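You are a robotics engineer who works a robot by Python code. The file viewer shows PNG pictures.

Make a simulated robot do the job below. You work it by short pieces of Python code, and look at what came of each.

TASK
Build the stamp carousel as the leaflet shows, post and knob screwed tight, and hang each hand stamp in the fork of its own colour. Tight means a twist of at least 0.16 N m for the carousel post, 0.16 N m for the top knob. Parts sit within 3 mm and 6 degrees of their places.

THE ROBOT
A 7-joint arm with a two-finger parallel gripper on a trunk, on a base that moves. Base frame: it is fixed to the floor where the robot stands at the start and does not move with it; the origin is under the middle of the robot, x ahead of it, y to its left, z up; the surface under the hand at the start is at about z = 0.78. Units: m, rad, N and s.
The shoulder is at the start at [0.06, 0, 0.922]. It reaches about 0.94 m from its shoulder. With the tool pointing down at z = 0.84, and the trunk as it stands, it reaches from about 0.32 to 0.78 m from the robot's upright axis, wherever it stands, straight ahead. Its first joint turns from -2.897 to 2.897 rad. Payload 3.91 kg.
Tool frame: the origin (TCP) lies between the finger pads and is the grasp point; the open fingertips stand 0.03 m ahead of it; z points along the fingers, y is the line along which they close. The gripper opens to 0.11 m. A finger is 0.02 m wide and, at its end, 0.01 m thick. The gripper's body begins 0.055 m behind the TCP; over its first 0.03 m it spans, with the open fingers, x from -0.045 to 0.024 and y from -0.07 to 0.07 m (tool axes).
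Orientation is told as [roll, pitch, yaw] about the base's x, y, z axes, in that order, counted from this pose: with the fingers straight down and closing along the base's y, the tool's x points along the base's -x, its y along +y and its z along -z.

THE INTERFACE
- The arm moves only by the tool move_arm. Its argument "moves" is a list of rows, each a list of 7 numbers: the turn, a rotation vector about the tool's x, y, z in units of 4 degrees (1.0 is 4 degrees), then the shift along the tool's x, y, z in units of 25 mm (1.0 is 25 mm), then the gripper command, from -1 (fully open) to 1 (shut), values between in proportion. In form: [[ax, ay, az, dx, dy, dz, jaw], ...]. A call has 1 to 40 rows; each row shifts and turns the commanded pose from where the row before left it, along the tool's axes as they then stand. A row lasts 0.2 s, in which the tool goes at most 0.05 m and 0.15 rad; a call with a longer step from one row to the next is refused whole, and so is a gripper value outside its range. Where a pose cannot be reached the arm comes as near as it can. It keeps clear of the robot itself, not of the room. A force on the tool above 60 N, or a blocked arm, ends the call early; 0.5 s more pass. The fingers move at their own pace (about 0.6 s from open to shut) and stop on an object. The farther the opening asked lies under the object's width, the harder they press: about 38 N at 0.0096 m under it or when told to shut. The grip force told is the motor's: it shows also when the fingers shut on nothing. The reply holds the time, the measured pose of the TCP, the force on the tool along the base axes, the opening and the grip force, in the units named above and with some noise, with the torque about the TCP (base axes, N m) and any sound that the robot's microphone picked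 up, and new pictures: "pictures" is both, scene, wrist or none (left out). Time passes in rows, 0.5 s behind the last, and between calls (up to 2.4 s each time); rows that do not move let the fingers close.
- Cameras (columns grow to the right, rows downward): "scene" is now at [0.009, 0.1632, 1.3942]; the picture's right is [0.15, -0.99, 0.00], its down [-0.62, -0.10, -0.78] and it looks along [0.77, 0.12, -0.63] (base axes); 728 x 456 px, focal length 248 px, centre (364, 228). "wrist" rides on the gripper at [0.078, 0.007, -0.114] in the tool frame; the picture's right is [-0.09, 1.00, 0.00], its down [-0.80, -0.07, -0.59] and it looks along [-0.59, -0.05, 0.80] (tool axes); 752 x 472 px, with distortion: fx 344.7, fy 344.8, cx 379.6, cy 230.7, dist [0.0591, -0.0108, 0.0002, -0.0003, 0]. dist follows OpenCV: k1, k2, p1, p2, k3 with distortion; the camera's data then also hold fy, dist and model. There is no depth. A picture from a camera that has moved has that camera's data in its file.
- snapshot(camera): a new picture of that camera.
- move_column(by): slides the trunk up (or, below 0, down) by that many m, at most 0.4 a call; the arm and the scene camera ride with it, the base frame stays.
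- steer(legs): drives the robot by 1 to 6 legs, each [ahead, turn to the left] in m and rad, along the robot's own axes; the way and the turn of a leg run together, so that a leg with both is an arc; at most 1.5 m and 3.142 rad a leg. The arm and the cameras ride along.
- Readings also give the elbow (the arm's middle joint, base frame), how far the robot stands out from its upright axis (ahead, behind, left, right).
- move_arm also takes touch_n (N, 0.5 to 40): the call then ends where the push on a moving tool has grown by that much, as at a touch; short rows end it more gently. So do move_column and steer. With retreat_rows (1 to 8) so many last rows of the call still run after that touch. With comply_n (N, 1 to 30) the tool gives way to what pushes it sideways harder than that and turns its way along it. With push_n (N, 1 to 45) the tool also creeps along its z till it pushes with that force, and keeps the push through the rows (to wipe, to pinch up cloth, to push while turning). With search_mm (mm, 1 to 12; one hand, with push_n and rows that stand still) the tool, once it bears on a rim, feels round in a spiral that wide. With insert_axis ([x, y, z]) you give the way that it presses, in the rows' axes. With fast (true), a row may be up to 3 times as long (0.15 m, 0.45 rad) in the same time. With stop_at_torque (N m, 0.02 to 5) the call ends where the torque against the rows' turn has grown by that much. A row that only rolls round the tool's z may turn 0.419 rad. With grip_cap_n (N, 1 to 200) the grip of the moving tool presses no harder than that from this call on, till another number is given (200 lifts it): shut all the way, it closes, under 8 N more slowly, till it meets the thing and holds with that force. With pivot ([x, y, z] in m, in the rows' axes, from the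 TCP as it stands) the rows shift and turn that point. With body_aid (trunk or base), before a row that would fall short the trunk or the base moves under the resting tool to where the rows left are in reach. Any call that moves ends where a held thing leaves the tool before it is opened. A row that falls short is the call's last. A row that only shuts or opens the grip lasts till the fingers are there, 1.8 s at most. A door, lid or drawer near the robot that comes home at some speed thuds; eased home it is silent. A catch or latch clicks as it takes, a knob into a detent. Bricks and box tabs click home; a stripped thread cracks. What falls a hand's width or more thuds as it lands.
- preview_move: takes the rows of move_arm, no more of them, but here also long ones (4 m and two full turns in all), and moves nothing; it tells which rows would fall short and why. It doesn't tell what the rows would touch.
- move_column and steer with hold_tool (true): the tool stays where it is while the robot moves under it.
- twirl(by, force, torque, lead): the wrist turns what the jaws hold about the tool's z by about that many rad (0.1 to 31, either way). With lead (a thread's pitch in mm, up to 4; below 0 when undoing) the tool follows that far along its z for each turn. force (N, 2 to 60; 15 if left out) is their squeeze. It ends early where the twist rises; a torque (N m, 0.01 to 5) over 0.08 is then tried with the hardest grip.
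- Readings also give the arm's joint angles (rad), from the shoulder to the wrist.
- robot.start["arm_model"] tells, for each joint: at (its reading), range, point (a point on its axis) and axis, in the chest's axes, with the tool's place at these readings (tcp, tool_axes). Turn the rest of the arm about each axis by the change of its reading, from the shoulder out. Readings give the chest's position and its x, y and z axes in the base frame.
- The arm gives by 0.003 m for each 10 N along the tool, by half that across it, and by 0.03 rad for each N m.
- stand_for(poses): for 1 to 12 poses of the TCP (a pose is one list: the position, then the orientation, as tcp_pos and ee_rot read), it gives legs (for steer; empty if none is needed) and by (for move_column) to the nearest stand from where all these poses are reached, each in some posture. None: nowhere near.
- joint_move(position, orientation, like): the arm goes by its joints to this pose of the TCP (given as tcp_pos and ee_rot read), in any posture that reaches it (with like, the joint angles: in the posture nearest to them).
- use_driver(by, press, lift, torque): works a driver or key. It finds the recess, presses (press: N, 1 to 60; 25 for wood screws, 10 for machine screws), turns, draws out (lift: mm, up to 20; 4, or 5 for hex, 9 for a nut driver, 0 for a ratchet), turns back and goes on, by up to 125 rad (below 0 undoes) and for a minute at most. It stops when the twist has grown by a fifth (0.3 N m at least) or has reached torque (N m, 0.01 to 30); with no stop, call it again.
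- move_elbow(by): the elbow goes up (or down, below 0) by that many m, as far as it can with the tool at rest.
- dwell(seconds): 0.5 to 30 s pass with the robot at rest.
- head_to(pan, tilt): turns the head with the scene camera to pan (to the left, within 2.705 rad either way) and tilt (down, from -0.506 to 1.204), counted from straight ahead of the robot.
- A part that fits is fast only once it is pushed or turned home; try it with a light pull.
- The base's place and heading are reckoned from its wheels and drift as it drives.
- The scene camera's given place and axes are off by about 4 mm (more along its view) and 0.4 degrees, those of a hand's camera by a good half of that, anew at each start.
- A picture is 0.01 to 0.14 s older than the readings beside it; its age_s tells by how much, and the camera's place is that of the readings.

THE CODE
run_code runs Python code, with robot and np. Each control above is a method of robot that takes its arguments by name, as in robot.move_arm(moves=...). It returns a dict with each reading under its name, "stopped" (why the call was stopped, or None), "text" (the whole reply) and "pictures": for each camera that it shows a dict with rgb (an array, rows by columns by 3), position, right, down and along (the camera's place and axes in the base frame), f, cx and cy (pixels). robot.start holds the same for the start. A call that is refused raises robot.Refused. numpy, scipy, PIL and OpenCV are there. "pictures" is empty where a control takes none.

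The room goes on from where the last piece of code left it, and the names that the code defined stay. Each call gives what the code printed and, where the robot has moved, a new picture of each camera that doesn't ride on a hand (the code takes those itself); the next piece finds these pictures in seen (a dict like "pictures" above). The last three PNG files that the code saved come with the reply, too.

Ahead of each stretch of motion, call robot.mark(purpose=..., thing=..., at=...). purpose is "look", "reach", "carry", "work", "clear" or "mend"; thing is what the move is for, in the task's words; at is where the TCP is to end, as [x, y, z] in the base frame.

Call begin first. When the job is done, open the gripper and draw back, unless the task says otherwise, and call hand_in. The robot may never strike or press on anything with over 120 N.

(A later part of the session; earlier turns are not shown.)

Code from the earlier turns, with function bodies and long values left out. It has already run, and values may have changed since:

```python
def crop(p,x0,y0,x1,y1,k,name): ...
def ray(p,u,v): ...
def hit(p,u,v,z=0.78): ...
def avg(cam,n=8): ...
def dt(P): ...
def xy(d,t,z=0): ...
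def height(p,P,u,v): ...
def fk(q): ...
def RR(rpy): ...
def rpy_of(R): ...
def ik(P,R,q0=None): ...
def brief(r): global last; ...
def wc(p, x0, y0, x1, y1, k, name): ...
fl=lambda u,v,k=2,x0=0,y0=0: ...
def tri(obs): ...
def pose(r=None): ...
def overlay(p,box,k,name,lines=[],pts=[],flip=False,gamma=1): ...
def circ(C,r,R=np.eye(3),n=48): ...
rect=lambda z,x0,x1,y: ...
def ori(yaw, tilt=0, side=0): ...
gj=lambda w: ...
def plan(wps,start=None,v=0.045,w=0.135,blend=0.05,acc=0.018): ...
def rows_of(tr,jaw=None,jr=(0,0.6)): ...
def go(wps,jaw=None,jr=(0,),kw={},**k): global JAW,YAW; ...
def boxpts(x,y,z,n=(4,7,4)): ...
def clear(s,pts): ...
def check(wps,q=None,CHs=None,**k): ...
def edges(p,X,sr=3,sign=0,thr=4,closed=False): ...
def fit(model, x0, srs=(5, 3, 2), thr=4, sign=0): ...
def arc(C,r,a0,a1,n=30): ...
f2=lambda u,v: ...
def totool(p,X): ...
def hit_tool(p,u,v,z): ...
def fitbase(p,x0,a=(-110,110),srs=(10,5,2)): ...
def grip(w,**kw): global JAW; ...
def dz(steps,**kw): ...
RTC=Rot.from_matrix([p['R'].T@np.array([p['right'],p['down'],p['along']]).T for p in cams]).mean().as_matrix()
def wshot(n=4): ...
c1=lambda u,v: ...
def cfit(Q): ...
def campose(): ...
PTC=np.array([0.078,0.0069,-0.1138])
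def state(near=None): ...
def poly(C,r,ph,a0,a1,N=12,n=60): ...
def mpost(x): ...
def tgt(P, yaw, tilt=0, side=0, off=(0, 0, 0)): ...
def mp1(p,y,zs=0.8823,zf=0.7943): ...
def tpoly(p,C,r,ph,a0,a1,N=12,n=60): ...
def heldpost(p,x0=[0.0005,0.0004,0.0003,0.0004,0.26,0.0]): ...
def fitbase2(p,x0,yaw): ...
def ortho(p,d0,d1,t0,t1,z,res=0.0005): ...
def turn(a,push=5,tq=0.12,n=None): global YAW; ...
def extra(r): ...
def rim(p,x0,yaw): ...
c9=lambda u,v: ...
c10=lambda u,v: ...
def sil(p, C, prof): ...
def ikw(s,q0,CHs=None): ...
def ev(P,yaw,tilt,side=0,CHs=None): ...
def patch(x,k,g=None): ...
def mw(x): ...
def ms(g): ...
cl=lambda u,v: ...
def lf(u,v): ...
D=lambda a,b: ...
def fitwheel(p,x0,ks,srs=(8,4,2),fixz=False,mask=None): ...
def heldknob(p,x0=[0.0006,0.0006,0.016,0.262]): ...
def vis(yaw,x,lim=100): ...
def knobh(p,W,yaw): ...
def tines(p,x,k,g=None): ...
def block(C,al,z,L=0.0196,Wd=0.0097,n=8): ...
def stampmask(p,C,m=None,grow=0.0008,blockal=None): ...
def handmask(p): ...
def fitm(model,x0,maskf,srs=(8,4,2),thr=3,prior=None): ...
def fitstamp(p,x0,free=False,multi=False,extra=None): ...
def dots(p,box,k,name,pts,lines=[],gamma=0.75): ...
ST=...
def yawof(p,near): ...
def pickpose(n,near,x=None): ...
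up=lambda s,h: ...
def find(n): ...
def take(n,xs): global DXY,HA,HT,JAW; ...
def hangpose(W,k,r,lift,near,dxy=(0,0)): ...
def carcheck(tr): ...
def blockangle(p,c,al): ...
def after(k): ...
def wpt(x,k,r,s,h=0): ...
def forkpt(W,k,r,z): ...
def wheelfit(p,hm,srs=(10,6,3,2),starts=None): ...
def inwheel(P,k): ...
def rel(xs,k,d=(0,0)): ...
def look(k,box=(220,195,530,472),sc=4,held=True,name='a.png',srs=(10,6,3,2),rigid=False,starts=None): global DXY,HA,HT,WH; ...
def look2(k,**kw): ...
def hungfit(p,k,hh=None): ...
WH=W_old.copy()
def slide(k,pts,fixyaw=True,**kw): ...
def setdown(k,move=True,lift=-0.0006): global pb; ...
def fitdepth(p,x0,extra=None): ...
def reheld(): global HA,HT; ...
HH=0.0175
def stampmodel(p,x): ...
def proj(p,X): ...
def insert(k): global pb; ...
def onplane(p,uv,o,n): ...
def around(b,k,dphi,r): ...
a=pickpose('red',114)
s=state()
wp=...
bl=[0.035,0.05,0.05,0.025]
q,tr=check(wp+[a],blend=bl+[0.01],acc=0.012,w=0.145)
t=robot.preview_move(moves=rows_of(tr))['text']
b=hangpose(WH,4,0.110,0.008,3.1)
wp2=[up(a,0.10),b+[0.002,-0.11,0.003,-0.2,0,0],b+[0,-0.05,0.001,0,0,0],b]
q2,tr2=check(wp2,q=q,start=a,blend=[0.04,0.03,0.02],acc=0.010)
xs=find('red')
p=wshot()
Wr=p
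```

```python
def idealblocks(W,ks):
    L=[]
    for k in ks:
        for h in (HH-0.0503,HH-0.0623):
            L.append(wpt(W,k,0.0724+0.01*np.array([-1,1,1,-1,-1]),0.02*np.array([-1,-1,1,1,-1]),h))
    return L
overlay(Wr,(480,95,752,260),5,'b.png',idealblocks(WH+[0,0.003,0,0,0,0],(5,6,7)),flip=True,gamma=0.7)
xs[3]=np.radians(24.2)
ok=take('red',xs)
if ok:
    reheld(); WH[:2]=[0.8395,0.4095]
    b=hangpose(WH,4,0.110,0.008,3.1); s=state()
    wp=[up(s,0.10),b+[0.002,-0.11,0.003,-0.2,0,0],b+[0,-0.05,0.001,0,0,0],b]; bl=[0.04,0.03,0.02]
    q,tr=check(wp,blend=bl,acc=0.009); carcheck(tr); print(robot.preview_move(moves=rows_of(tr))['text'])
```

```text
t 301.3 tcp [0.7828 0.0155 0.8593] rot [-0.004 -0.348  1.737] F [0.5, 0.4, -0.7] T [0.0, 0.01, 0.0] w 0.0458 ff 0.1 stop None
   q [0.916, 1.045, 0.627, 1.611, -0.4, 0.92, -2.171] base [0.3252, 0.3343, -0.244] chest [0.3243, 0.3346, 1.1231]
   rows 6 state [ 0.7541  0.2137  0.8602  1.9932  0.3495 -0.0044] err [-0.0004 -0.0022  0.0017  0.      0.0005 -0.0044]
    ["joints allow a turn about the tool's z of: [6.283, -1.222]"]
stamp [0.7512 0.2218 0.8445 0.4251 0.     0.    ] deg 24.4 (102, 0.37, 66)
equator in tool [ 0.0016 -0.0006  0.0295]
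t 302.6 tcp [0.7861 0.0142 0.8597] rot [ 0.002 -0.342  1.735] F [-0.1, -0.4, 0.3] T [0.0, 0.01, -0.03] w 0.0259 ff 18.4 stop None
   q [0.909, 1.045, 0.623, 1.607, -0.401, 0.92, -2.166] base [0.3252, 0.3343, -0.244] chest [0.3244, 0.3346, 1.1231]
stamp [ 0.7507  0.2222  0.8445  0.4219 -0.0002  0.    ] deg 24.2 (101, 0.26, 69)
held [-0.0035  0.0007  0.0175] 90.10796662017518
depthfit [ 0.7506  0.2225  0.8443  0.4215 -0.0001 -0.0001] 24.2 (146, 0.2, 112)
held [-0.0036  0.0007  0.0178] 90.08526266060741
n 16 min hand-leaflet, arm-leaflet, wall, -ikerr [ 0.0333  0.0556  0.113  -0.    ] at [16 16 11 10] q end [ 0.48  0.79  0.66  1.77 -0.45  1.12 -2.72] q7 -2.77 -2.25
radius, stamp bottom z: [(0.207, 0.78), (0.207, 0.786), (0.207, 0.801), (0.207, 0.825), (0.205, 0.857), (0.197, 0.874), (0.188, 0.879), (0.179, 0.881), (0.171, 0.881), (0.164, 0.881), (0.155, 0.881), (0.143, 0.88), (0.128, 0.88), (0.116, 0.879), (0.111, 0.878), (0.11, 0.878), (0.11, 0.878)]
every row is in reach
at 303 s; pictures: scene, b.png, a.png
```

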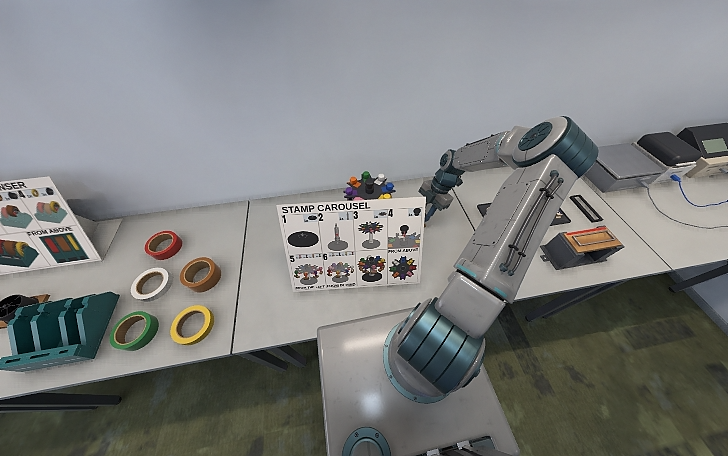

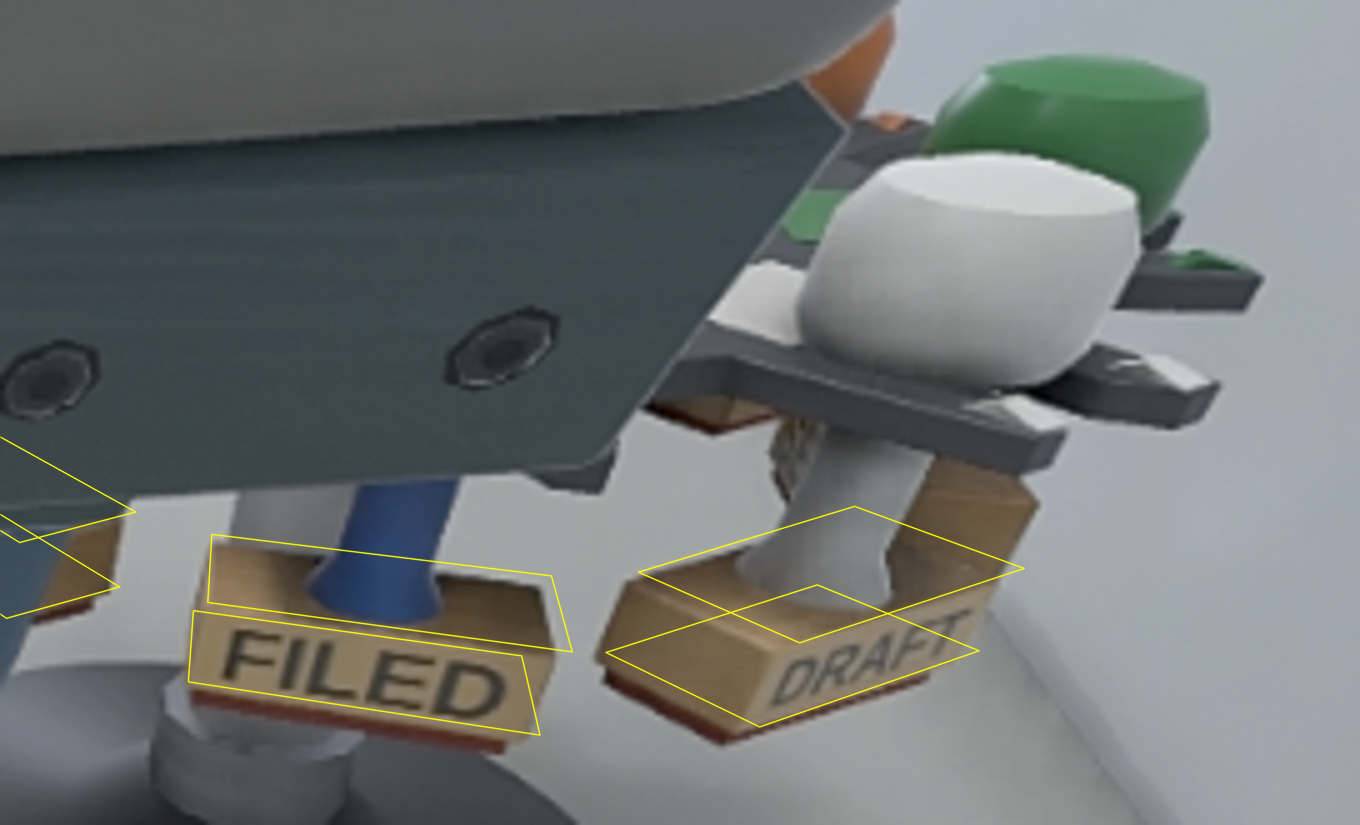

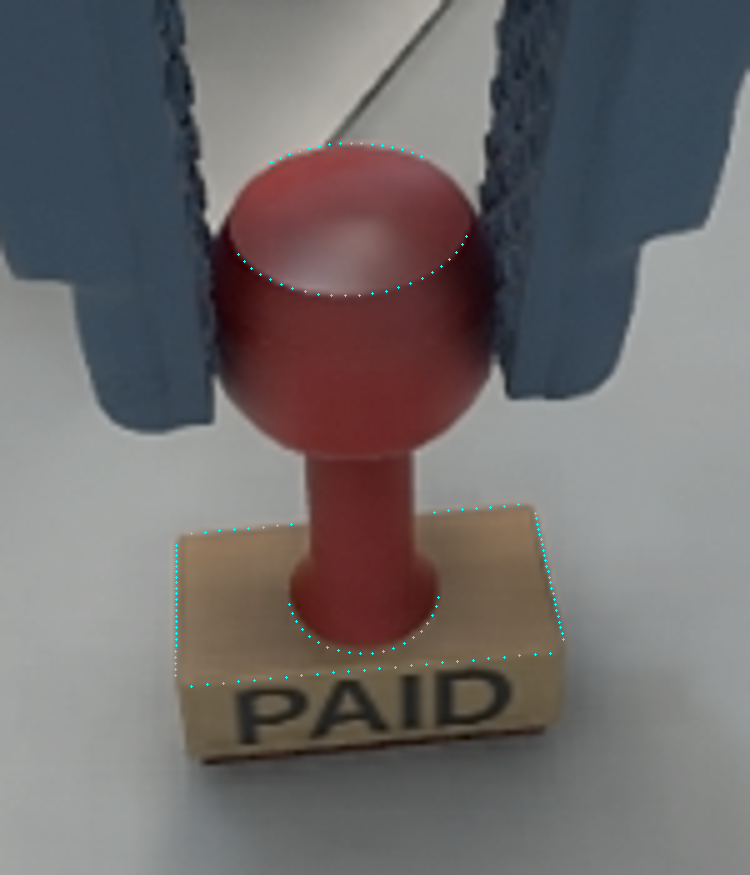

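```python
Wr2=wshot()
robot.mark(purpose='carry',thing='red hand stamp',at=list(xy(*hangpose(WH,4,0.072,0,3.1)[:3])))
r=go(wp,blend=bl,acc=0.009)
```

```text
t 306.2 tcp [0.8197 0.2128 0.9582] rot [-0.006 -0.35   2.862] F [-0.2, -0.2, 0.5] T [0.0, -0.01, 0.0] w 0.0259 ff 18.6 stop None
   q [0.616, 0.883, 0.874, 1.773, -0.611, 1.194, -2.581] base [0.3252, 0.3343, -0.244] chest [0.3244, 0.3346, 1.1231]
   rows 16 state [ 0.7374  0.414   0.9582  3.121   0.3511 -0.0062] err [-0.0015  0.0011  0.0009  0.0066  0.002  -0.0062]
    ["joints allow a turn about the tool's z of: [6.283, -0.873]"]
at 306 s; pictures: scene
```

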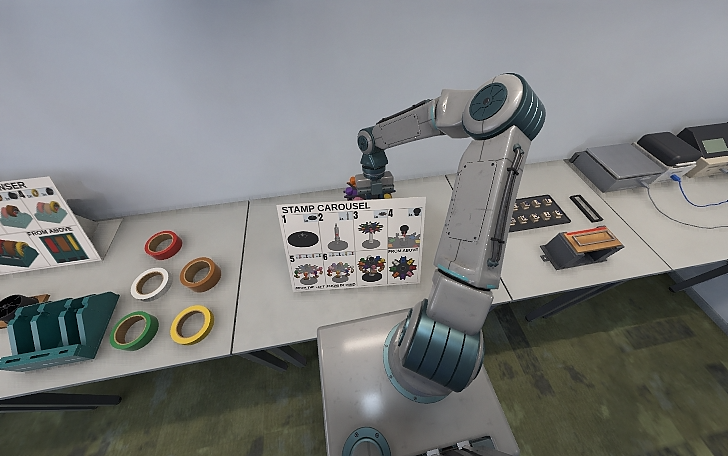

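```python
p=look(4,box=(180,195,570,472),sc=3.5,starts=[np.array([a_,b_,0,0,0,0]) for a_ in (-0.003,0.003) for b_ in (-0.004,0,0.004)])
```

```text
wheel [ 0.8381  0.4096  0.917  -0.0256  0.0114 -0.0015] -1.47 (94, 0.1, 88)
stamp [ 0.728   0.4136  0.9427  1.558  -0.0008  0.0003] deg 89.3 (75, 0.16, 73)
slip [ 0.0001  0.     -0.    ] 0.4
red radius 0.1106 side -0.0012 head over plate 0.0090 block angle err 0.4
at 306 s; pictures: a.png
```

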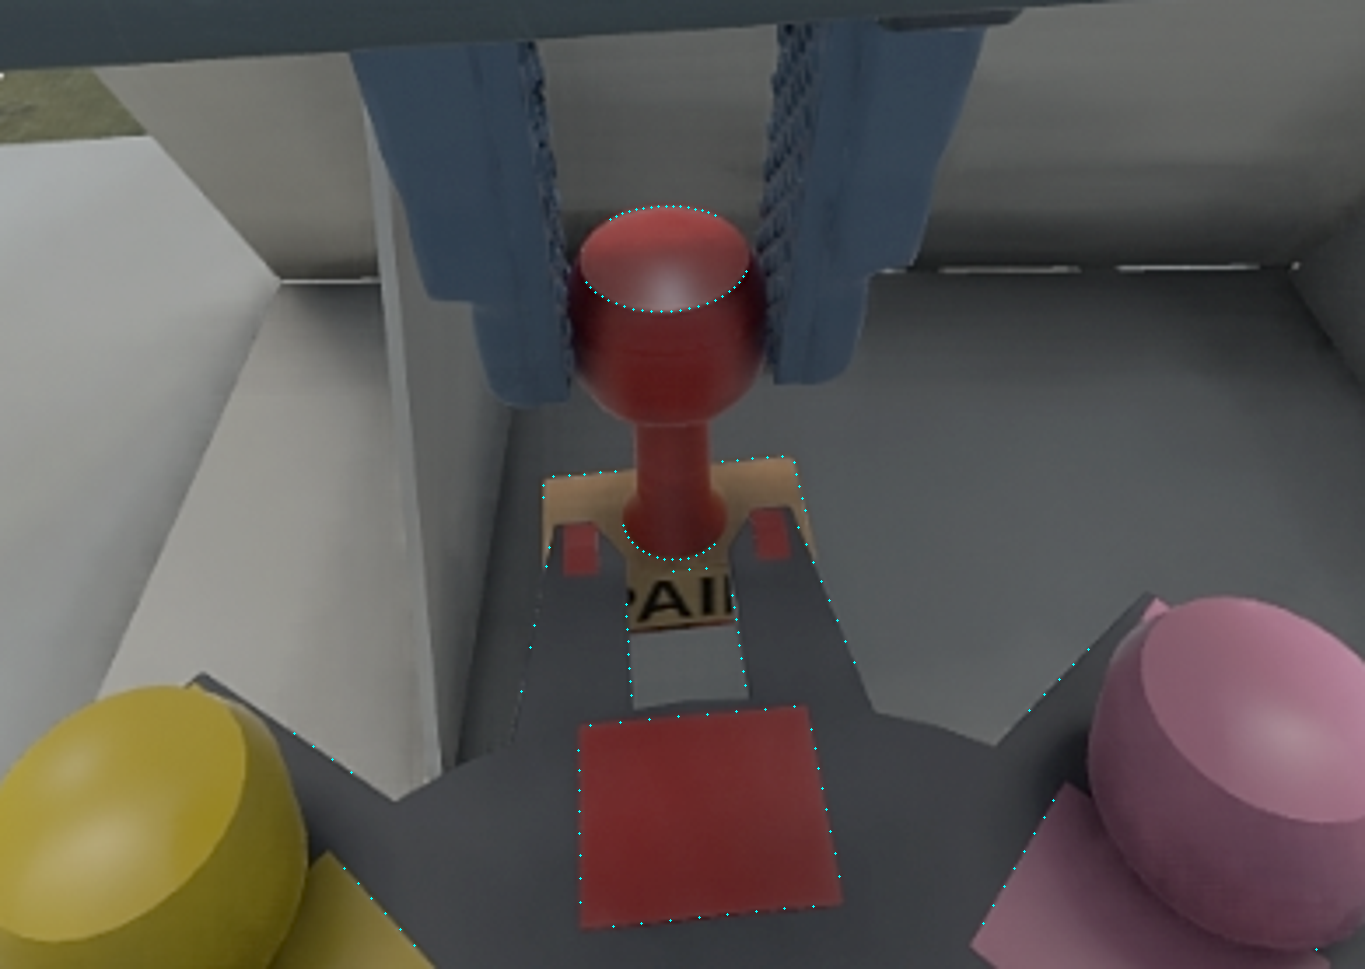

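```python
SL=[(0.100,0.008),(0.077,0.006),(0.0717,0.0006)]
done=insert(4)
```

```text
t 308.2 tcp [0.8562 0.1994 0.9498] rot [-0.003 -0.35   2.863] F [-0.5, -0.5, 0.0] T [-0.01, 0.02, -0.02] w 0.0259 ff 19.0 stop None
   q [0.56, 0.96, 0.845, 1.614, -0.627, 1.26, -2.621] base [0.3252, 0.3343, -0.244] chest [0.3244, 0.3346, 1.1231]
   rows 9 state [ 0.7763  0.4094  0.9486  3.12    0.3516 -0.0048] err [-0.     -0.0024 -0.0017 -0.0011  0.0005  0.0015]
    ["joints allow a turn about the tool's z of: [6.283, -0.698]"]
wheel [ 0.8391  0.4082  0.9146 -0.0188  0.0042 -0.0034] -1.08 (66, 0.11, 60)
red radius 0.0727 side 0.0005 head over plate 0.0008 block angle err -0.1
t 308.8 tcp [0.8564 0.1994 0.9497] rot [-0.003 -0.35   2.86 ] F [-0.5, 0.1, 0.6] T [-0.02, 0.0, -0.03] w 0.0356 ff 0.1 stop None
   q [0.56, 0.96, 0.845, 1.614, -0.627, 1.26, -2.62] base [0.3252, 0.3343, -0.244] chest [0.3244, 0.3346, 1.1231]
at 309 s; pictures: scene, a.png
```

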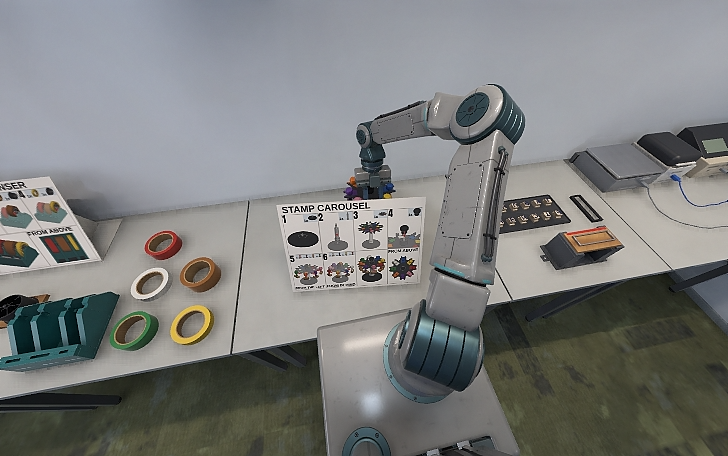

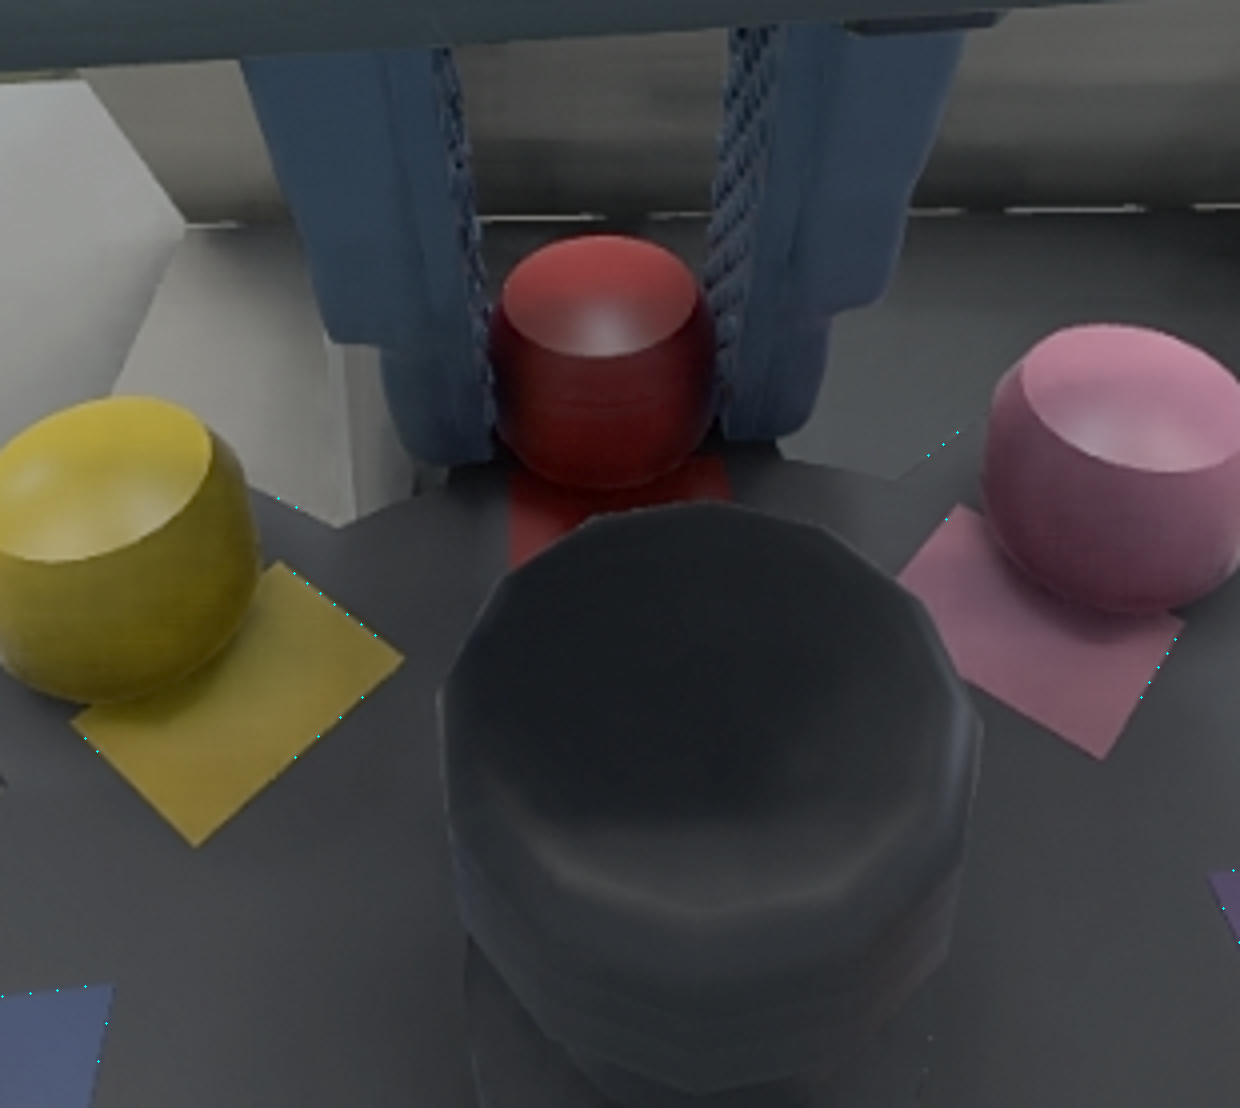

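```python
p=after(4); hungfit(p,3); hungfit(p,5)
s=state(); e=np.array([0.875,0.575,1.10,3.05,-0.08,0])
R=ori(*e[3:]); Rc=R@RTC; pv=dict(p); pv.update(position=xy(*e[:3])+R@PTC,right=Rc[:,0],down=Rc[:,1],along=Rc[:,2])
print((np.array([751,471])-proj(pv,np.array([wpt(WH,k,0.092,0)[0] for k in range(8)]))).round())
wp=[up(s,0.10)+[0.006,0,0,0,0,0],e]
q,tr=check(wp,blend=[0.05],acc=0.011); t=robot.preview_move(moves=rows_of(tr))['text']; print(t,tr[:6])
if t.startswith('every'):
    robot.mark(purpose='clear',thing='stamp carousel',at=list(xy(*e[:3])))
    r=go(wp,jaw=0.11,jr=(0.45,),blend=[0.05],acc=0.011,kw=dict(grip_cap_n=200))
```

```text
wheel [ 0.839   0.4082  0.9145 -0.0201  0.0045 -0.0043] -1.15 (68, 0.12, 62)
red hangs at radius 0.0731 side 0.0006 (top r 0.0109) (48, 0.1)
pink hangs at radius 0.0729 side -0.0005 (top r 0.0109) (48, 0.08)
yellow hangs at radius 0.0727 side 0.0000 (top r 0.0108) (48, 0.09)
[[145. 491.]
 [245. 427.]
 [280. 337.]
 [250. 275.]
 [183. 261.]
 [103. 296.]
 [ 44. 376.]
 [ 54. 466.]]
n 11 min hand-leaflet, arm-leaflet, wall, -ikerr [ 0.0656  0.0918  0.0293 -0.    ] at [ 2  0 11  0] q end [ 0.08  0.71  0.59  1.33 -0.45  1.16 -2.48] q7 -2.78 -2.48
every row is in reach [[ 0.7764  0.4094  0.9484  3.1199  0.3505 -0.0048]
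 [ 0.7768  0.4094  0.9553  3.1199  0.3505 -0.0048]
 [ 0.7778  0.4094  0.9718  3.1199  0.3505 -0.0048]
 [ 0.7794  0.4094  0.9982  3.1199  0.3505 -0.0048]
 [ 0.7852  0.4162  1.0328  3.117   0.3327 -0.0046]
 [ 0.8007  0.4421  1.0579  3.1061  0.2655 -0.0039]]
t 311.4 tcp [0.996  0.3324 1.0995] rot [0.005 0.078 2.791] F [0.2, 0.3, 0.3] T [-0.01, -0.01, 0.04] w 0.1097 ff 0.1 stop None
   q [0.22, 0.815, 0.892, 1.307, -0.689, 1.255, -2.34] base [0.3252, 0.3343, -0.244] chest [0.3243, 0.3347, 1.1228]
   rows 11 state [ 0.8768  0.5754  1.0999  3.0459 -0.0785  0.0032] err [ 0.0018  0.0004 -0.0001 -0.0041  0.0015  0.0032]
    ["joints allow a turn about the tool's z of: [6.283, -0.873]"]
at 311 s; pictures: scene, a.png
```

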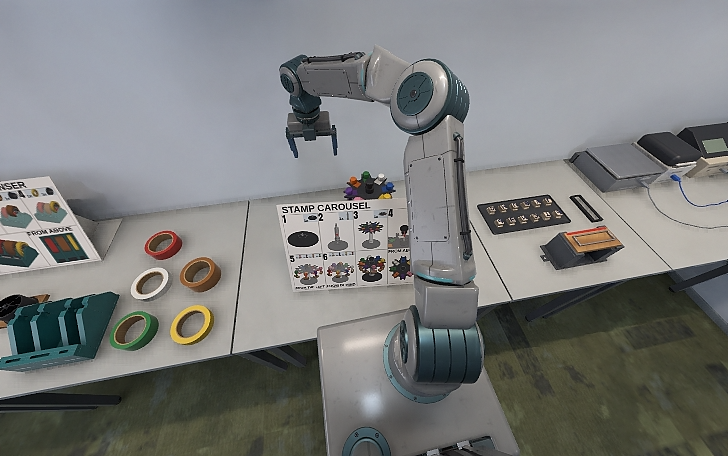

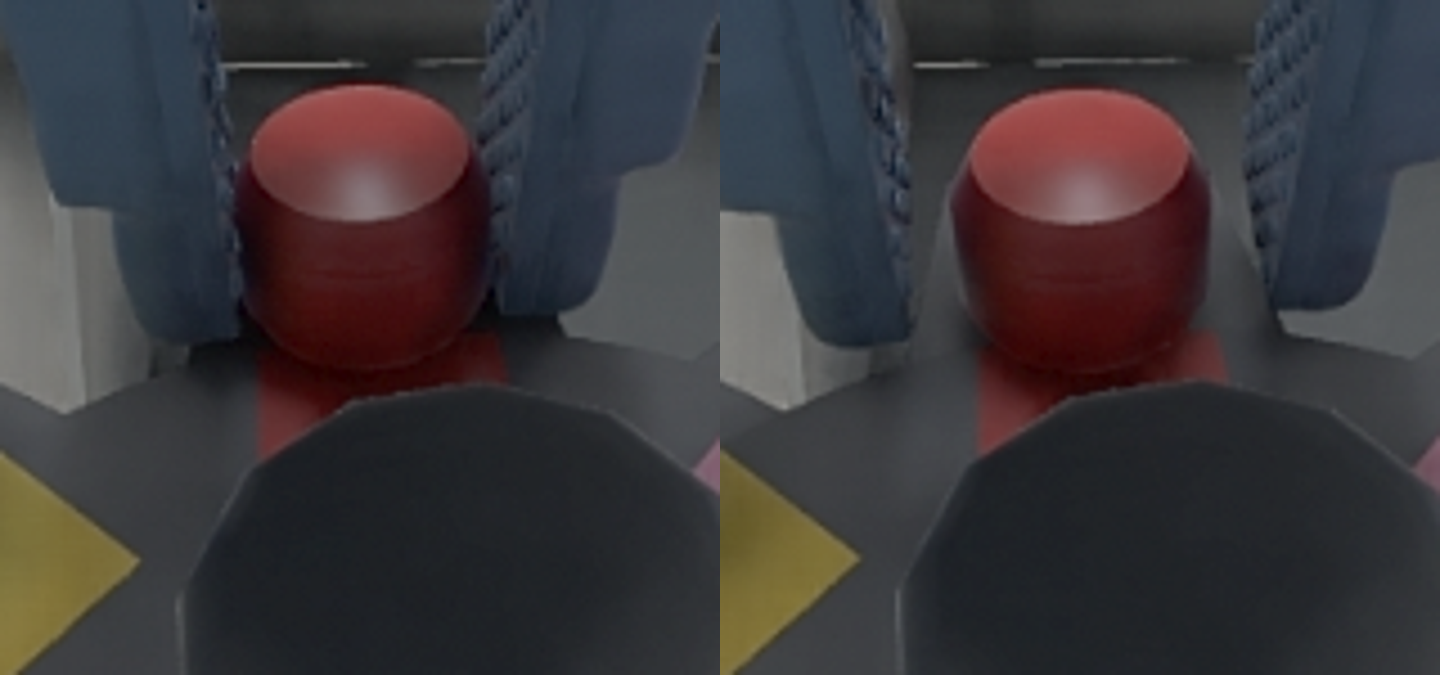

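```python
p=look(4,held=False,box=(30,240,330,472),sc=4.5,starts=[np.array([a_,b_,0,0,0,0]) for a_ in (-0.003,0.003) for b_ in (-0.004,0,0.004)]); Wf=p
for k in range(8): hungfit(p,k)
overlay(p,(50,260,310,472),5.5,'a.png',flip=True,gamma=0.7)
overlay(p,(50,260,310,472),5.5,'b.png',idealblocks(WH,range(8))[::2],flip=True,gamma=0.7)
```

```text
wheel [ 0.8415  0.4127  0.9191 -0.0224  0.0006 -0.0012] -1.29 (170, 0.09, 166)
green hangs at radius 0.0715 side -0.0000 (top r 0.0108) (36, 0.08)
orange hangs at radius 0.0710 side -0.0004 (top r 0.0110) (48, 0.19)
purple hangs at radius 0.0715 side -0.0001 (top r 0.0109) (48, 0.15)
pink hangs at radius 0.0751 side 0.0006 (top r 0.0086) (41, 0.52)
red hangs at radius 0.0722 side 0.0011 (top r 0.0107) (29, 0.1)
yellow hangs at radius 0.0725 side 0.0005 (top r 0.0107) (48, 0.08)
blue hangs at radius 0.0725 side -0.0001 (top r 0.0107) (48, 0.1)
white hangs at radius 0.0721 side -0.0016 (top r 0.0108) (48, 0.09)
at 311 s; pictures: a.png, b.png
```

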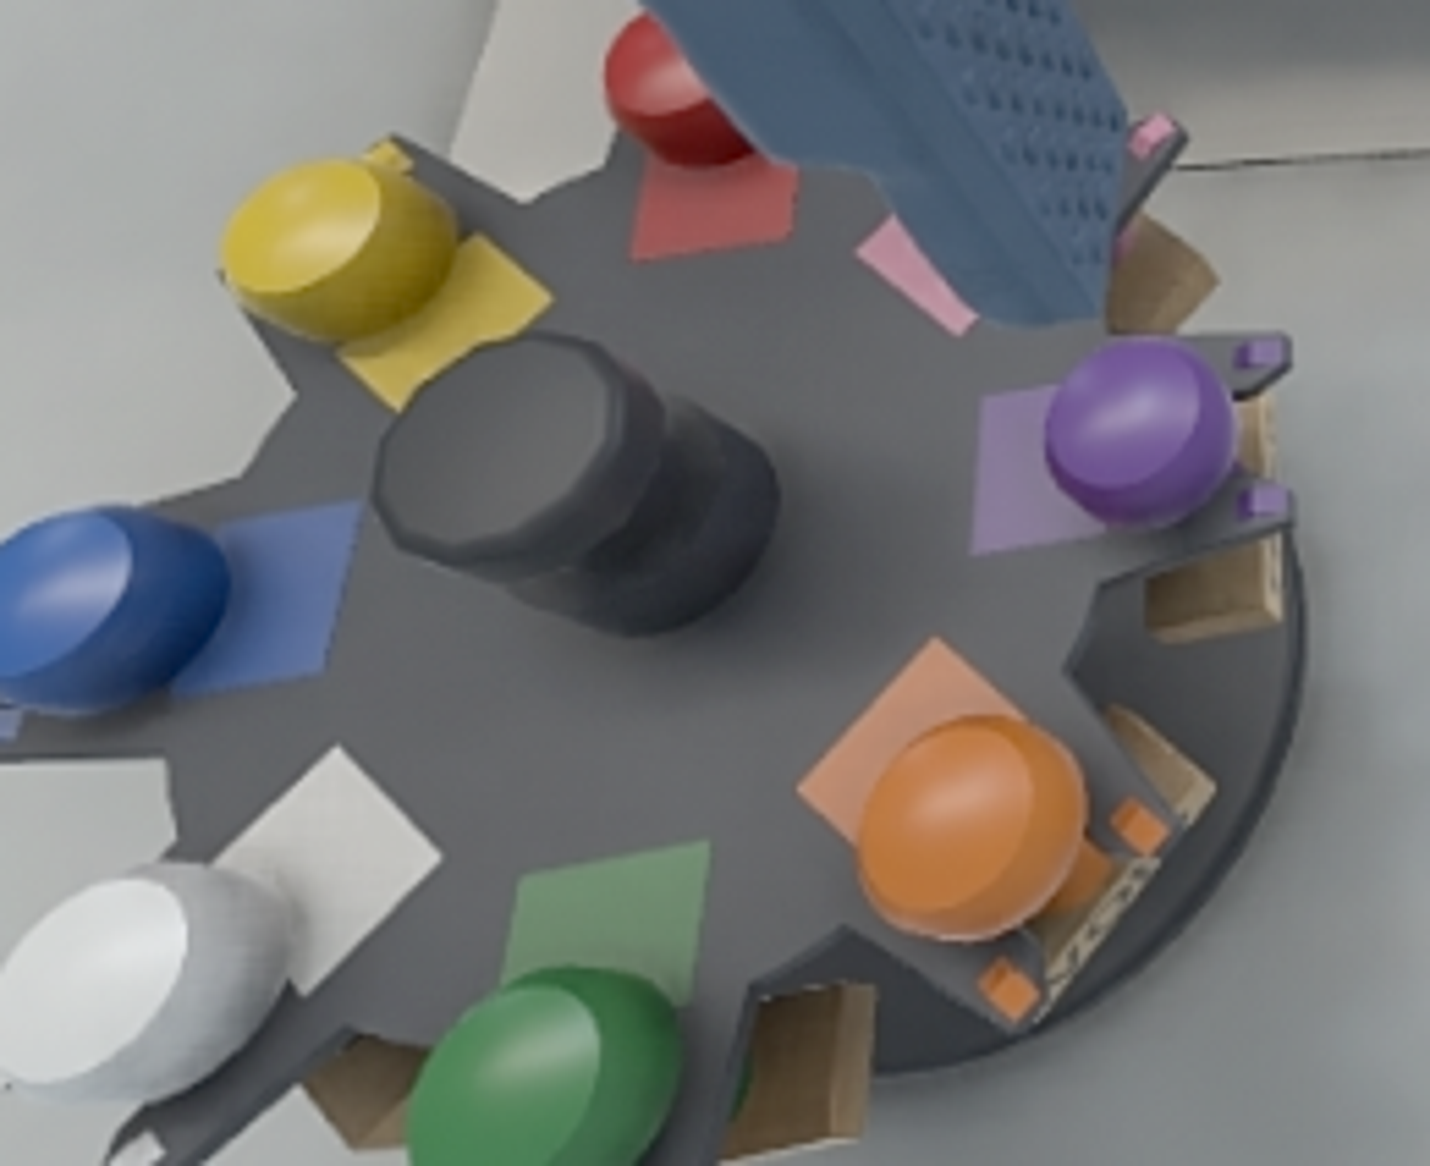

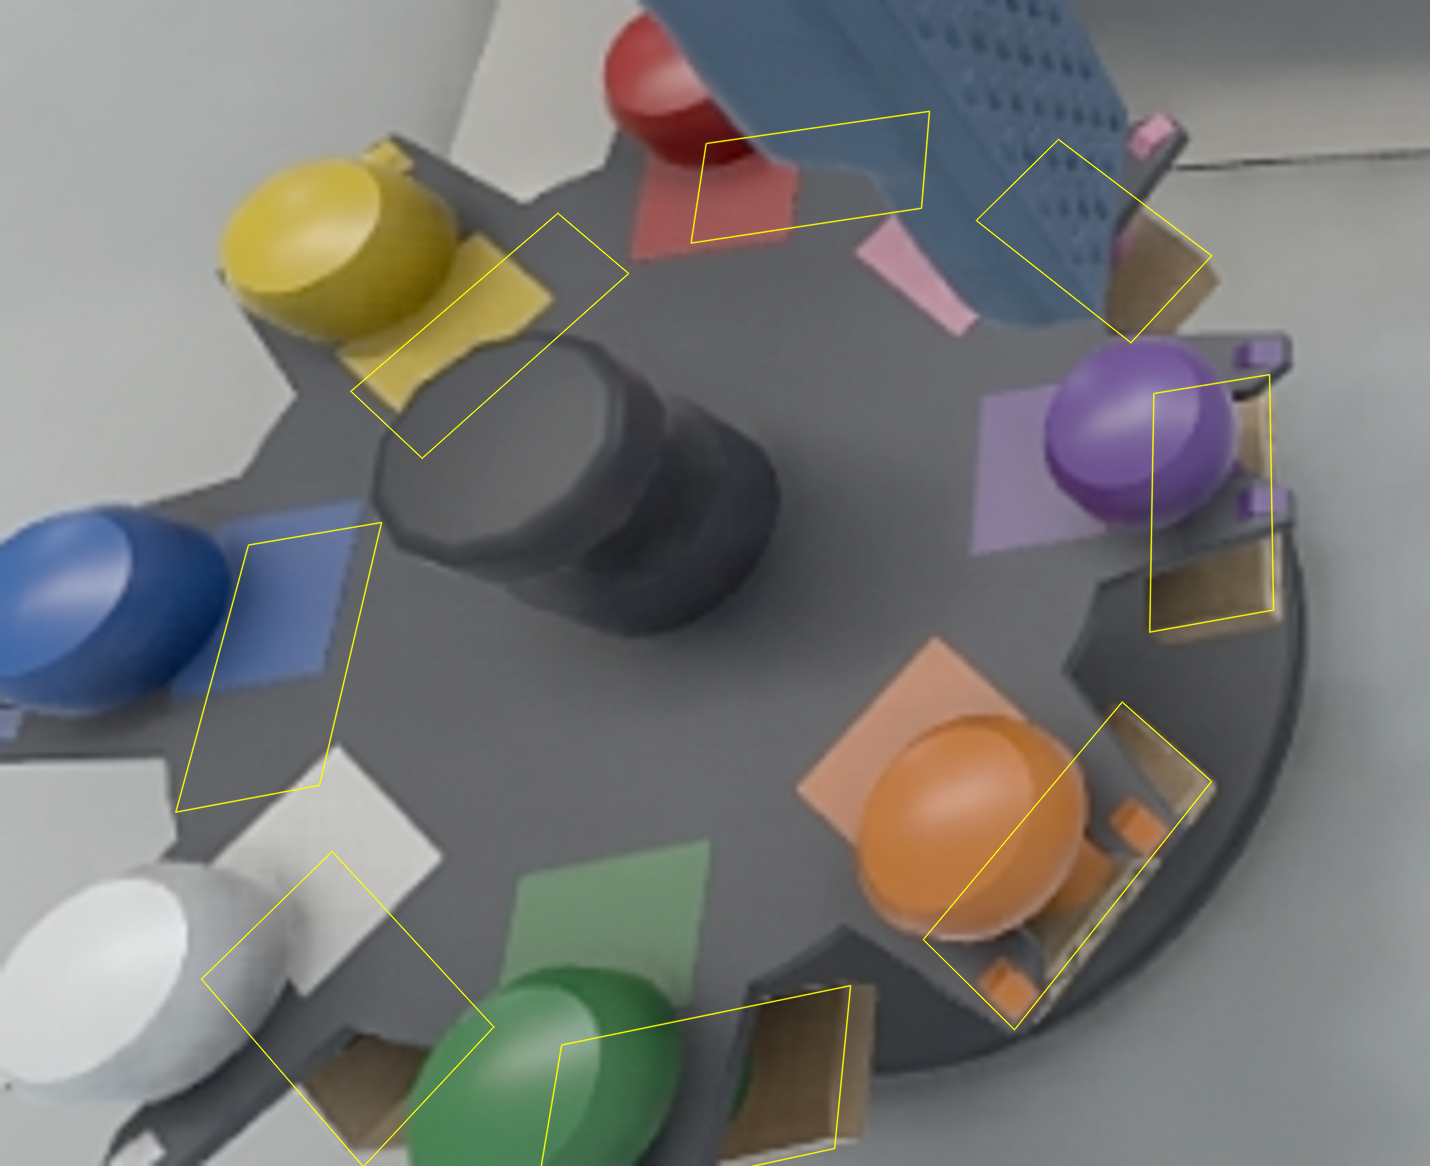

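```python
from PIL import Image
for cam in ("scene","wrist"):
    r = robot.snapshot(camera=cam)
    p = r["pictures"][cam]
    im = Image.fromarray(np.asarray(p["rgb"]).astype(np.uint8))
    im = im.resize((im.width*2, im.height*2), Image.LANCZOS)
    im.save(f"final_{cam}.png")
    print(r["text"][:700])
```

```text
taken
taken
at 311 s; pictures: final_scene.png, final_wrist.png
```

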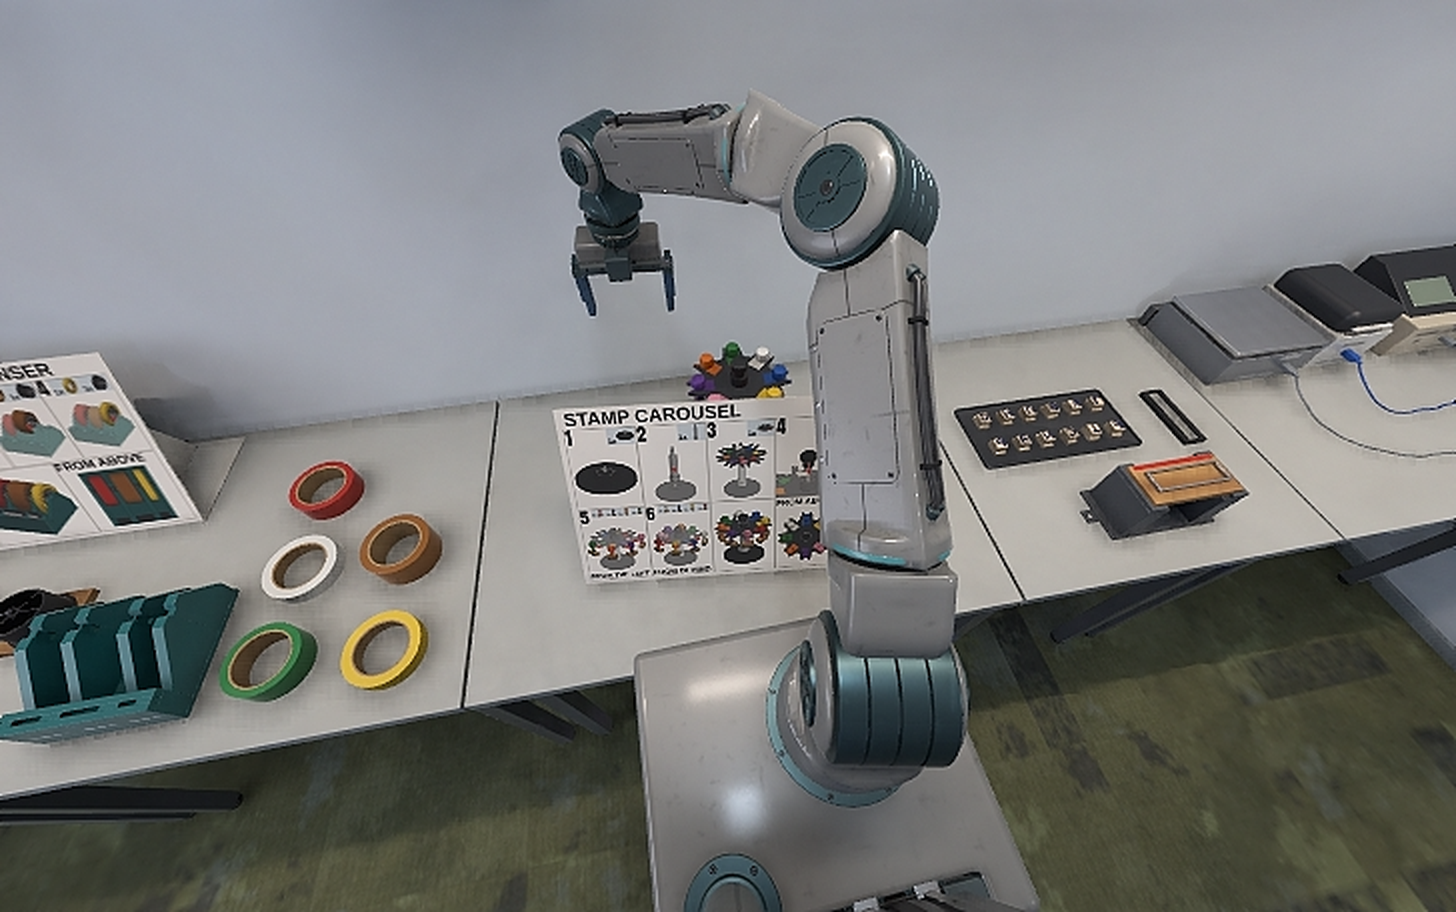

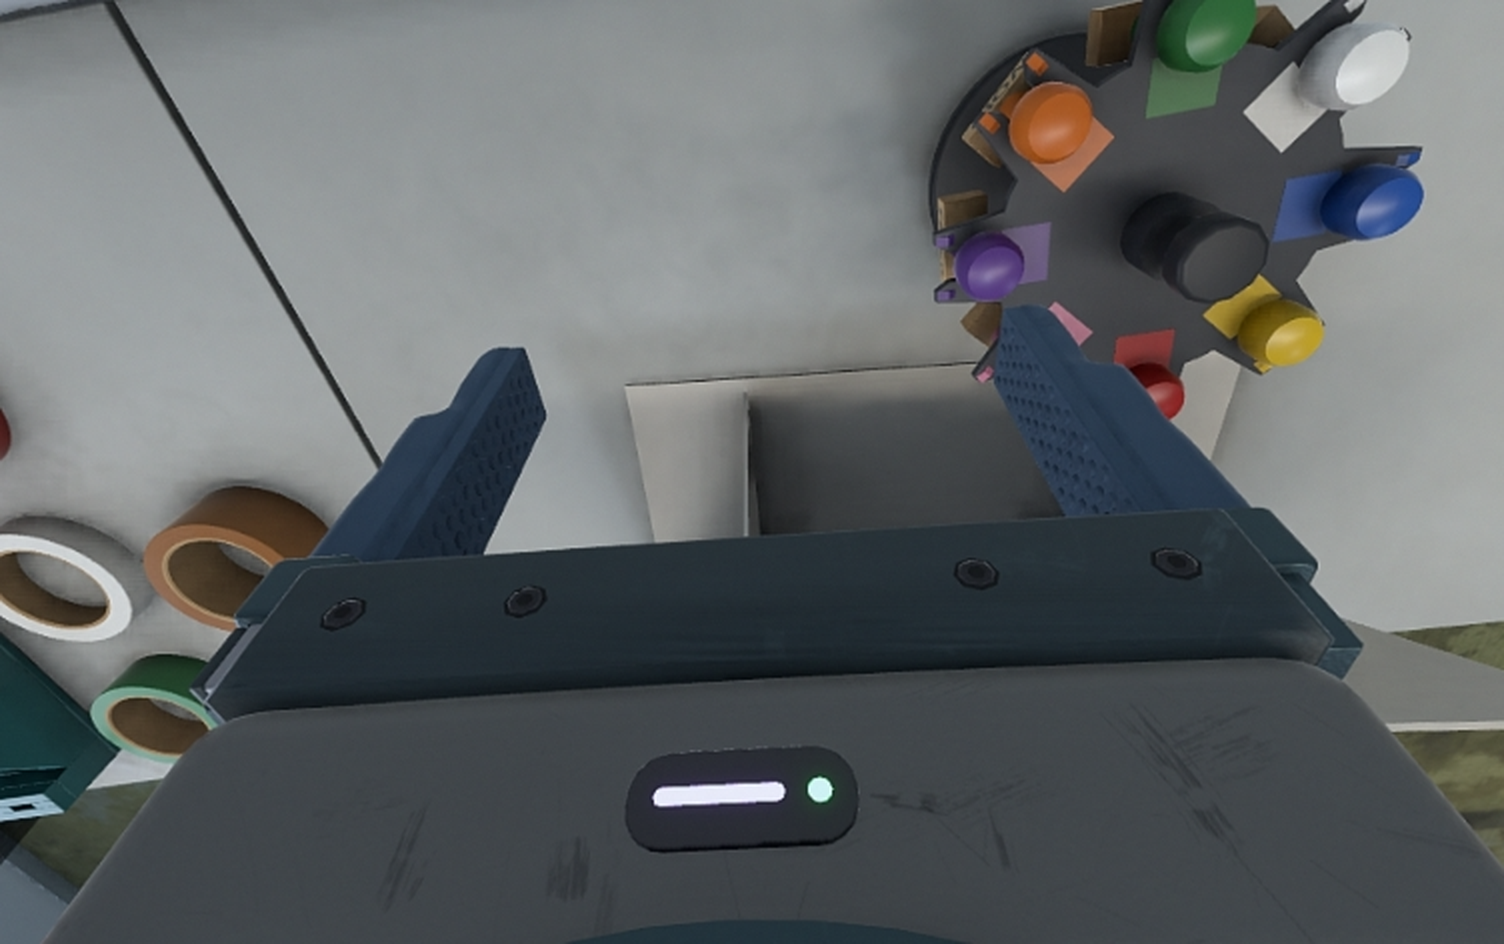

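Request:
hand_in()

```text
Handed in.
```

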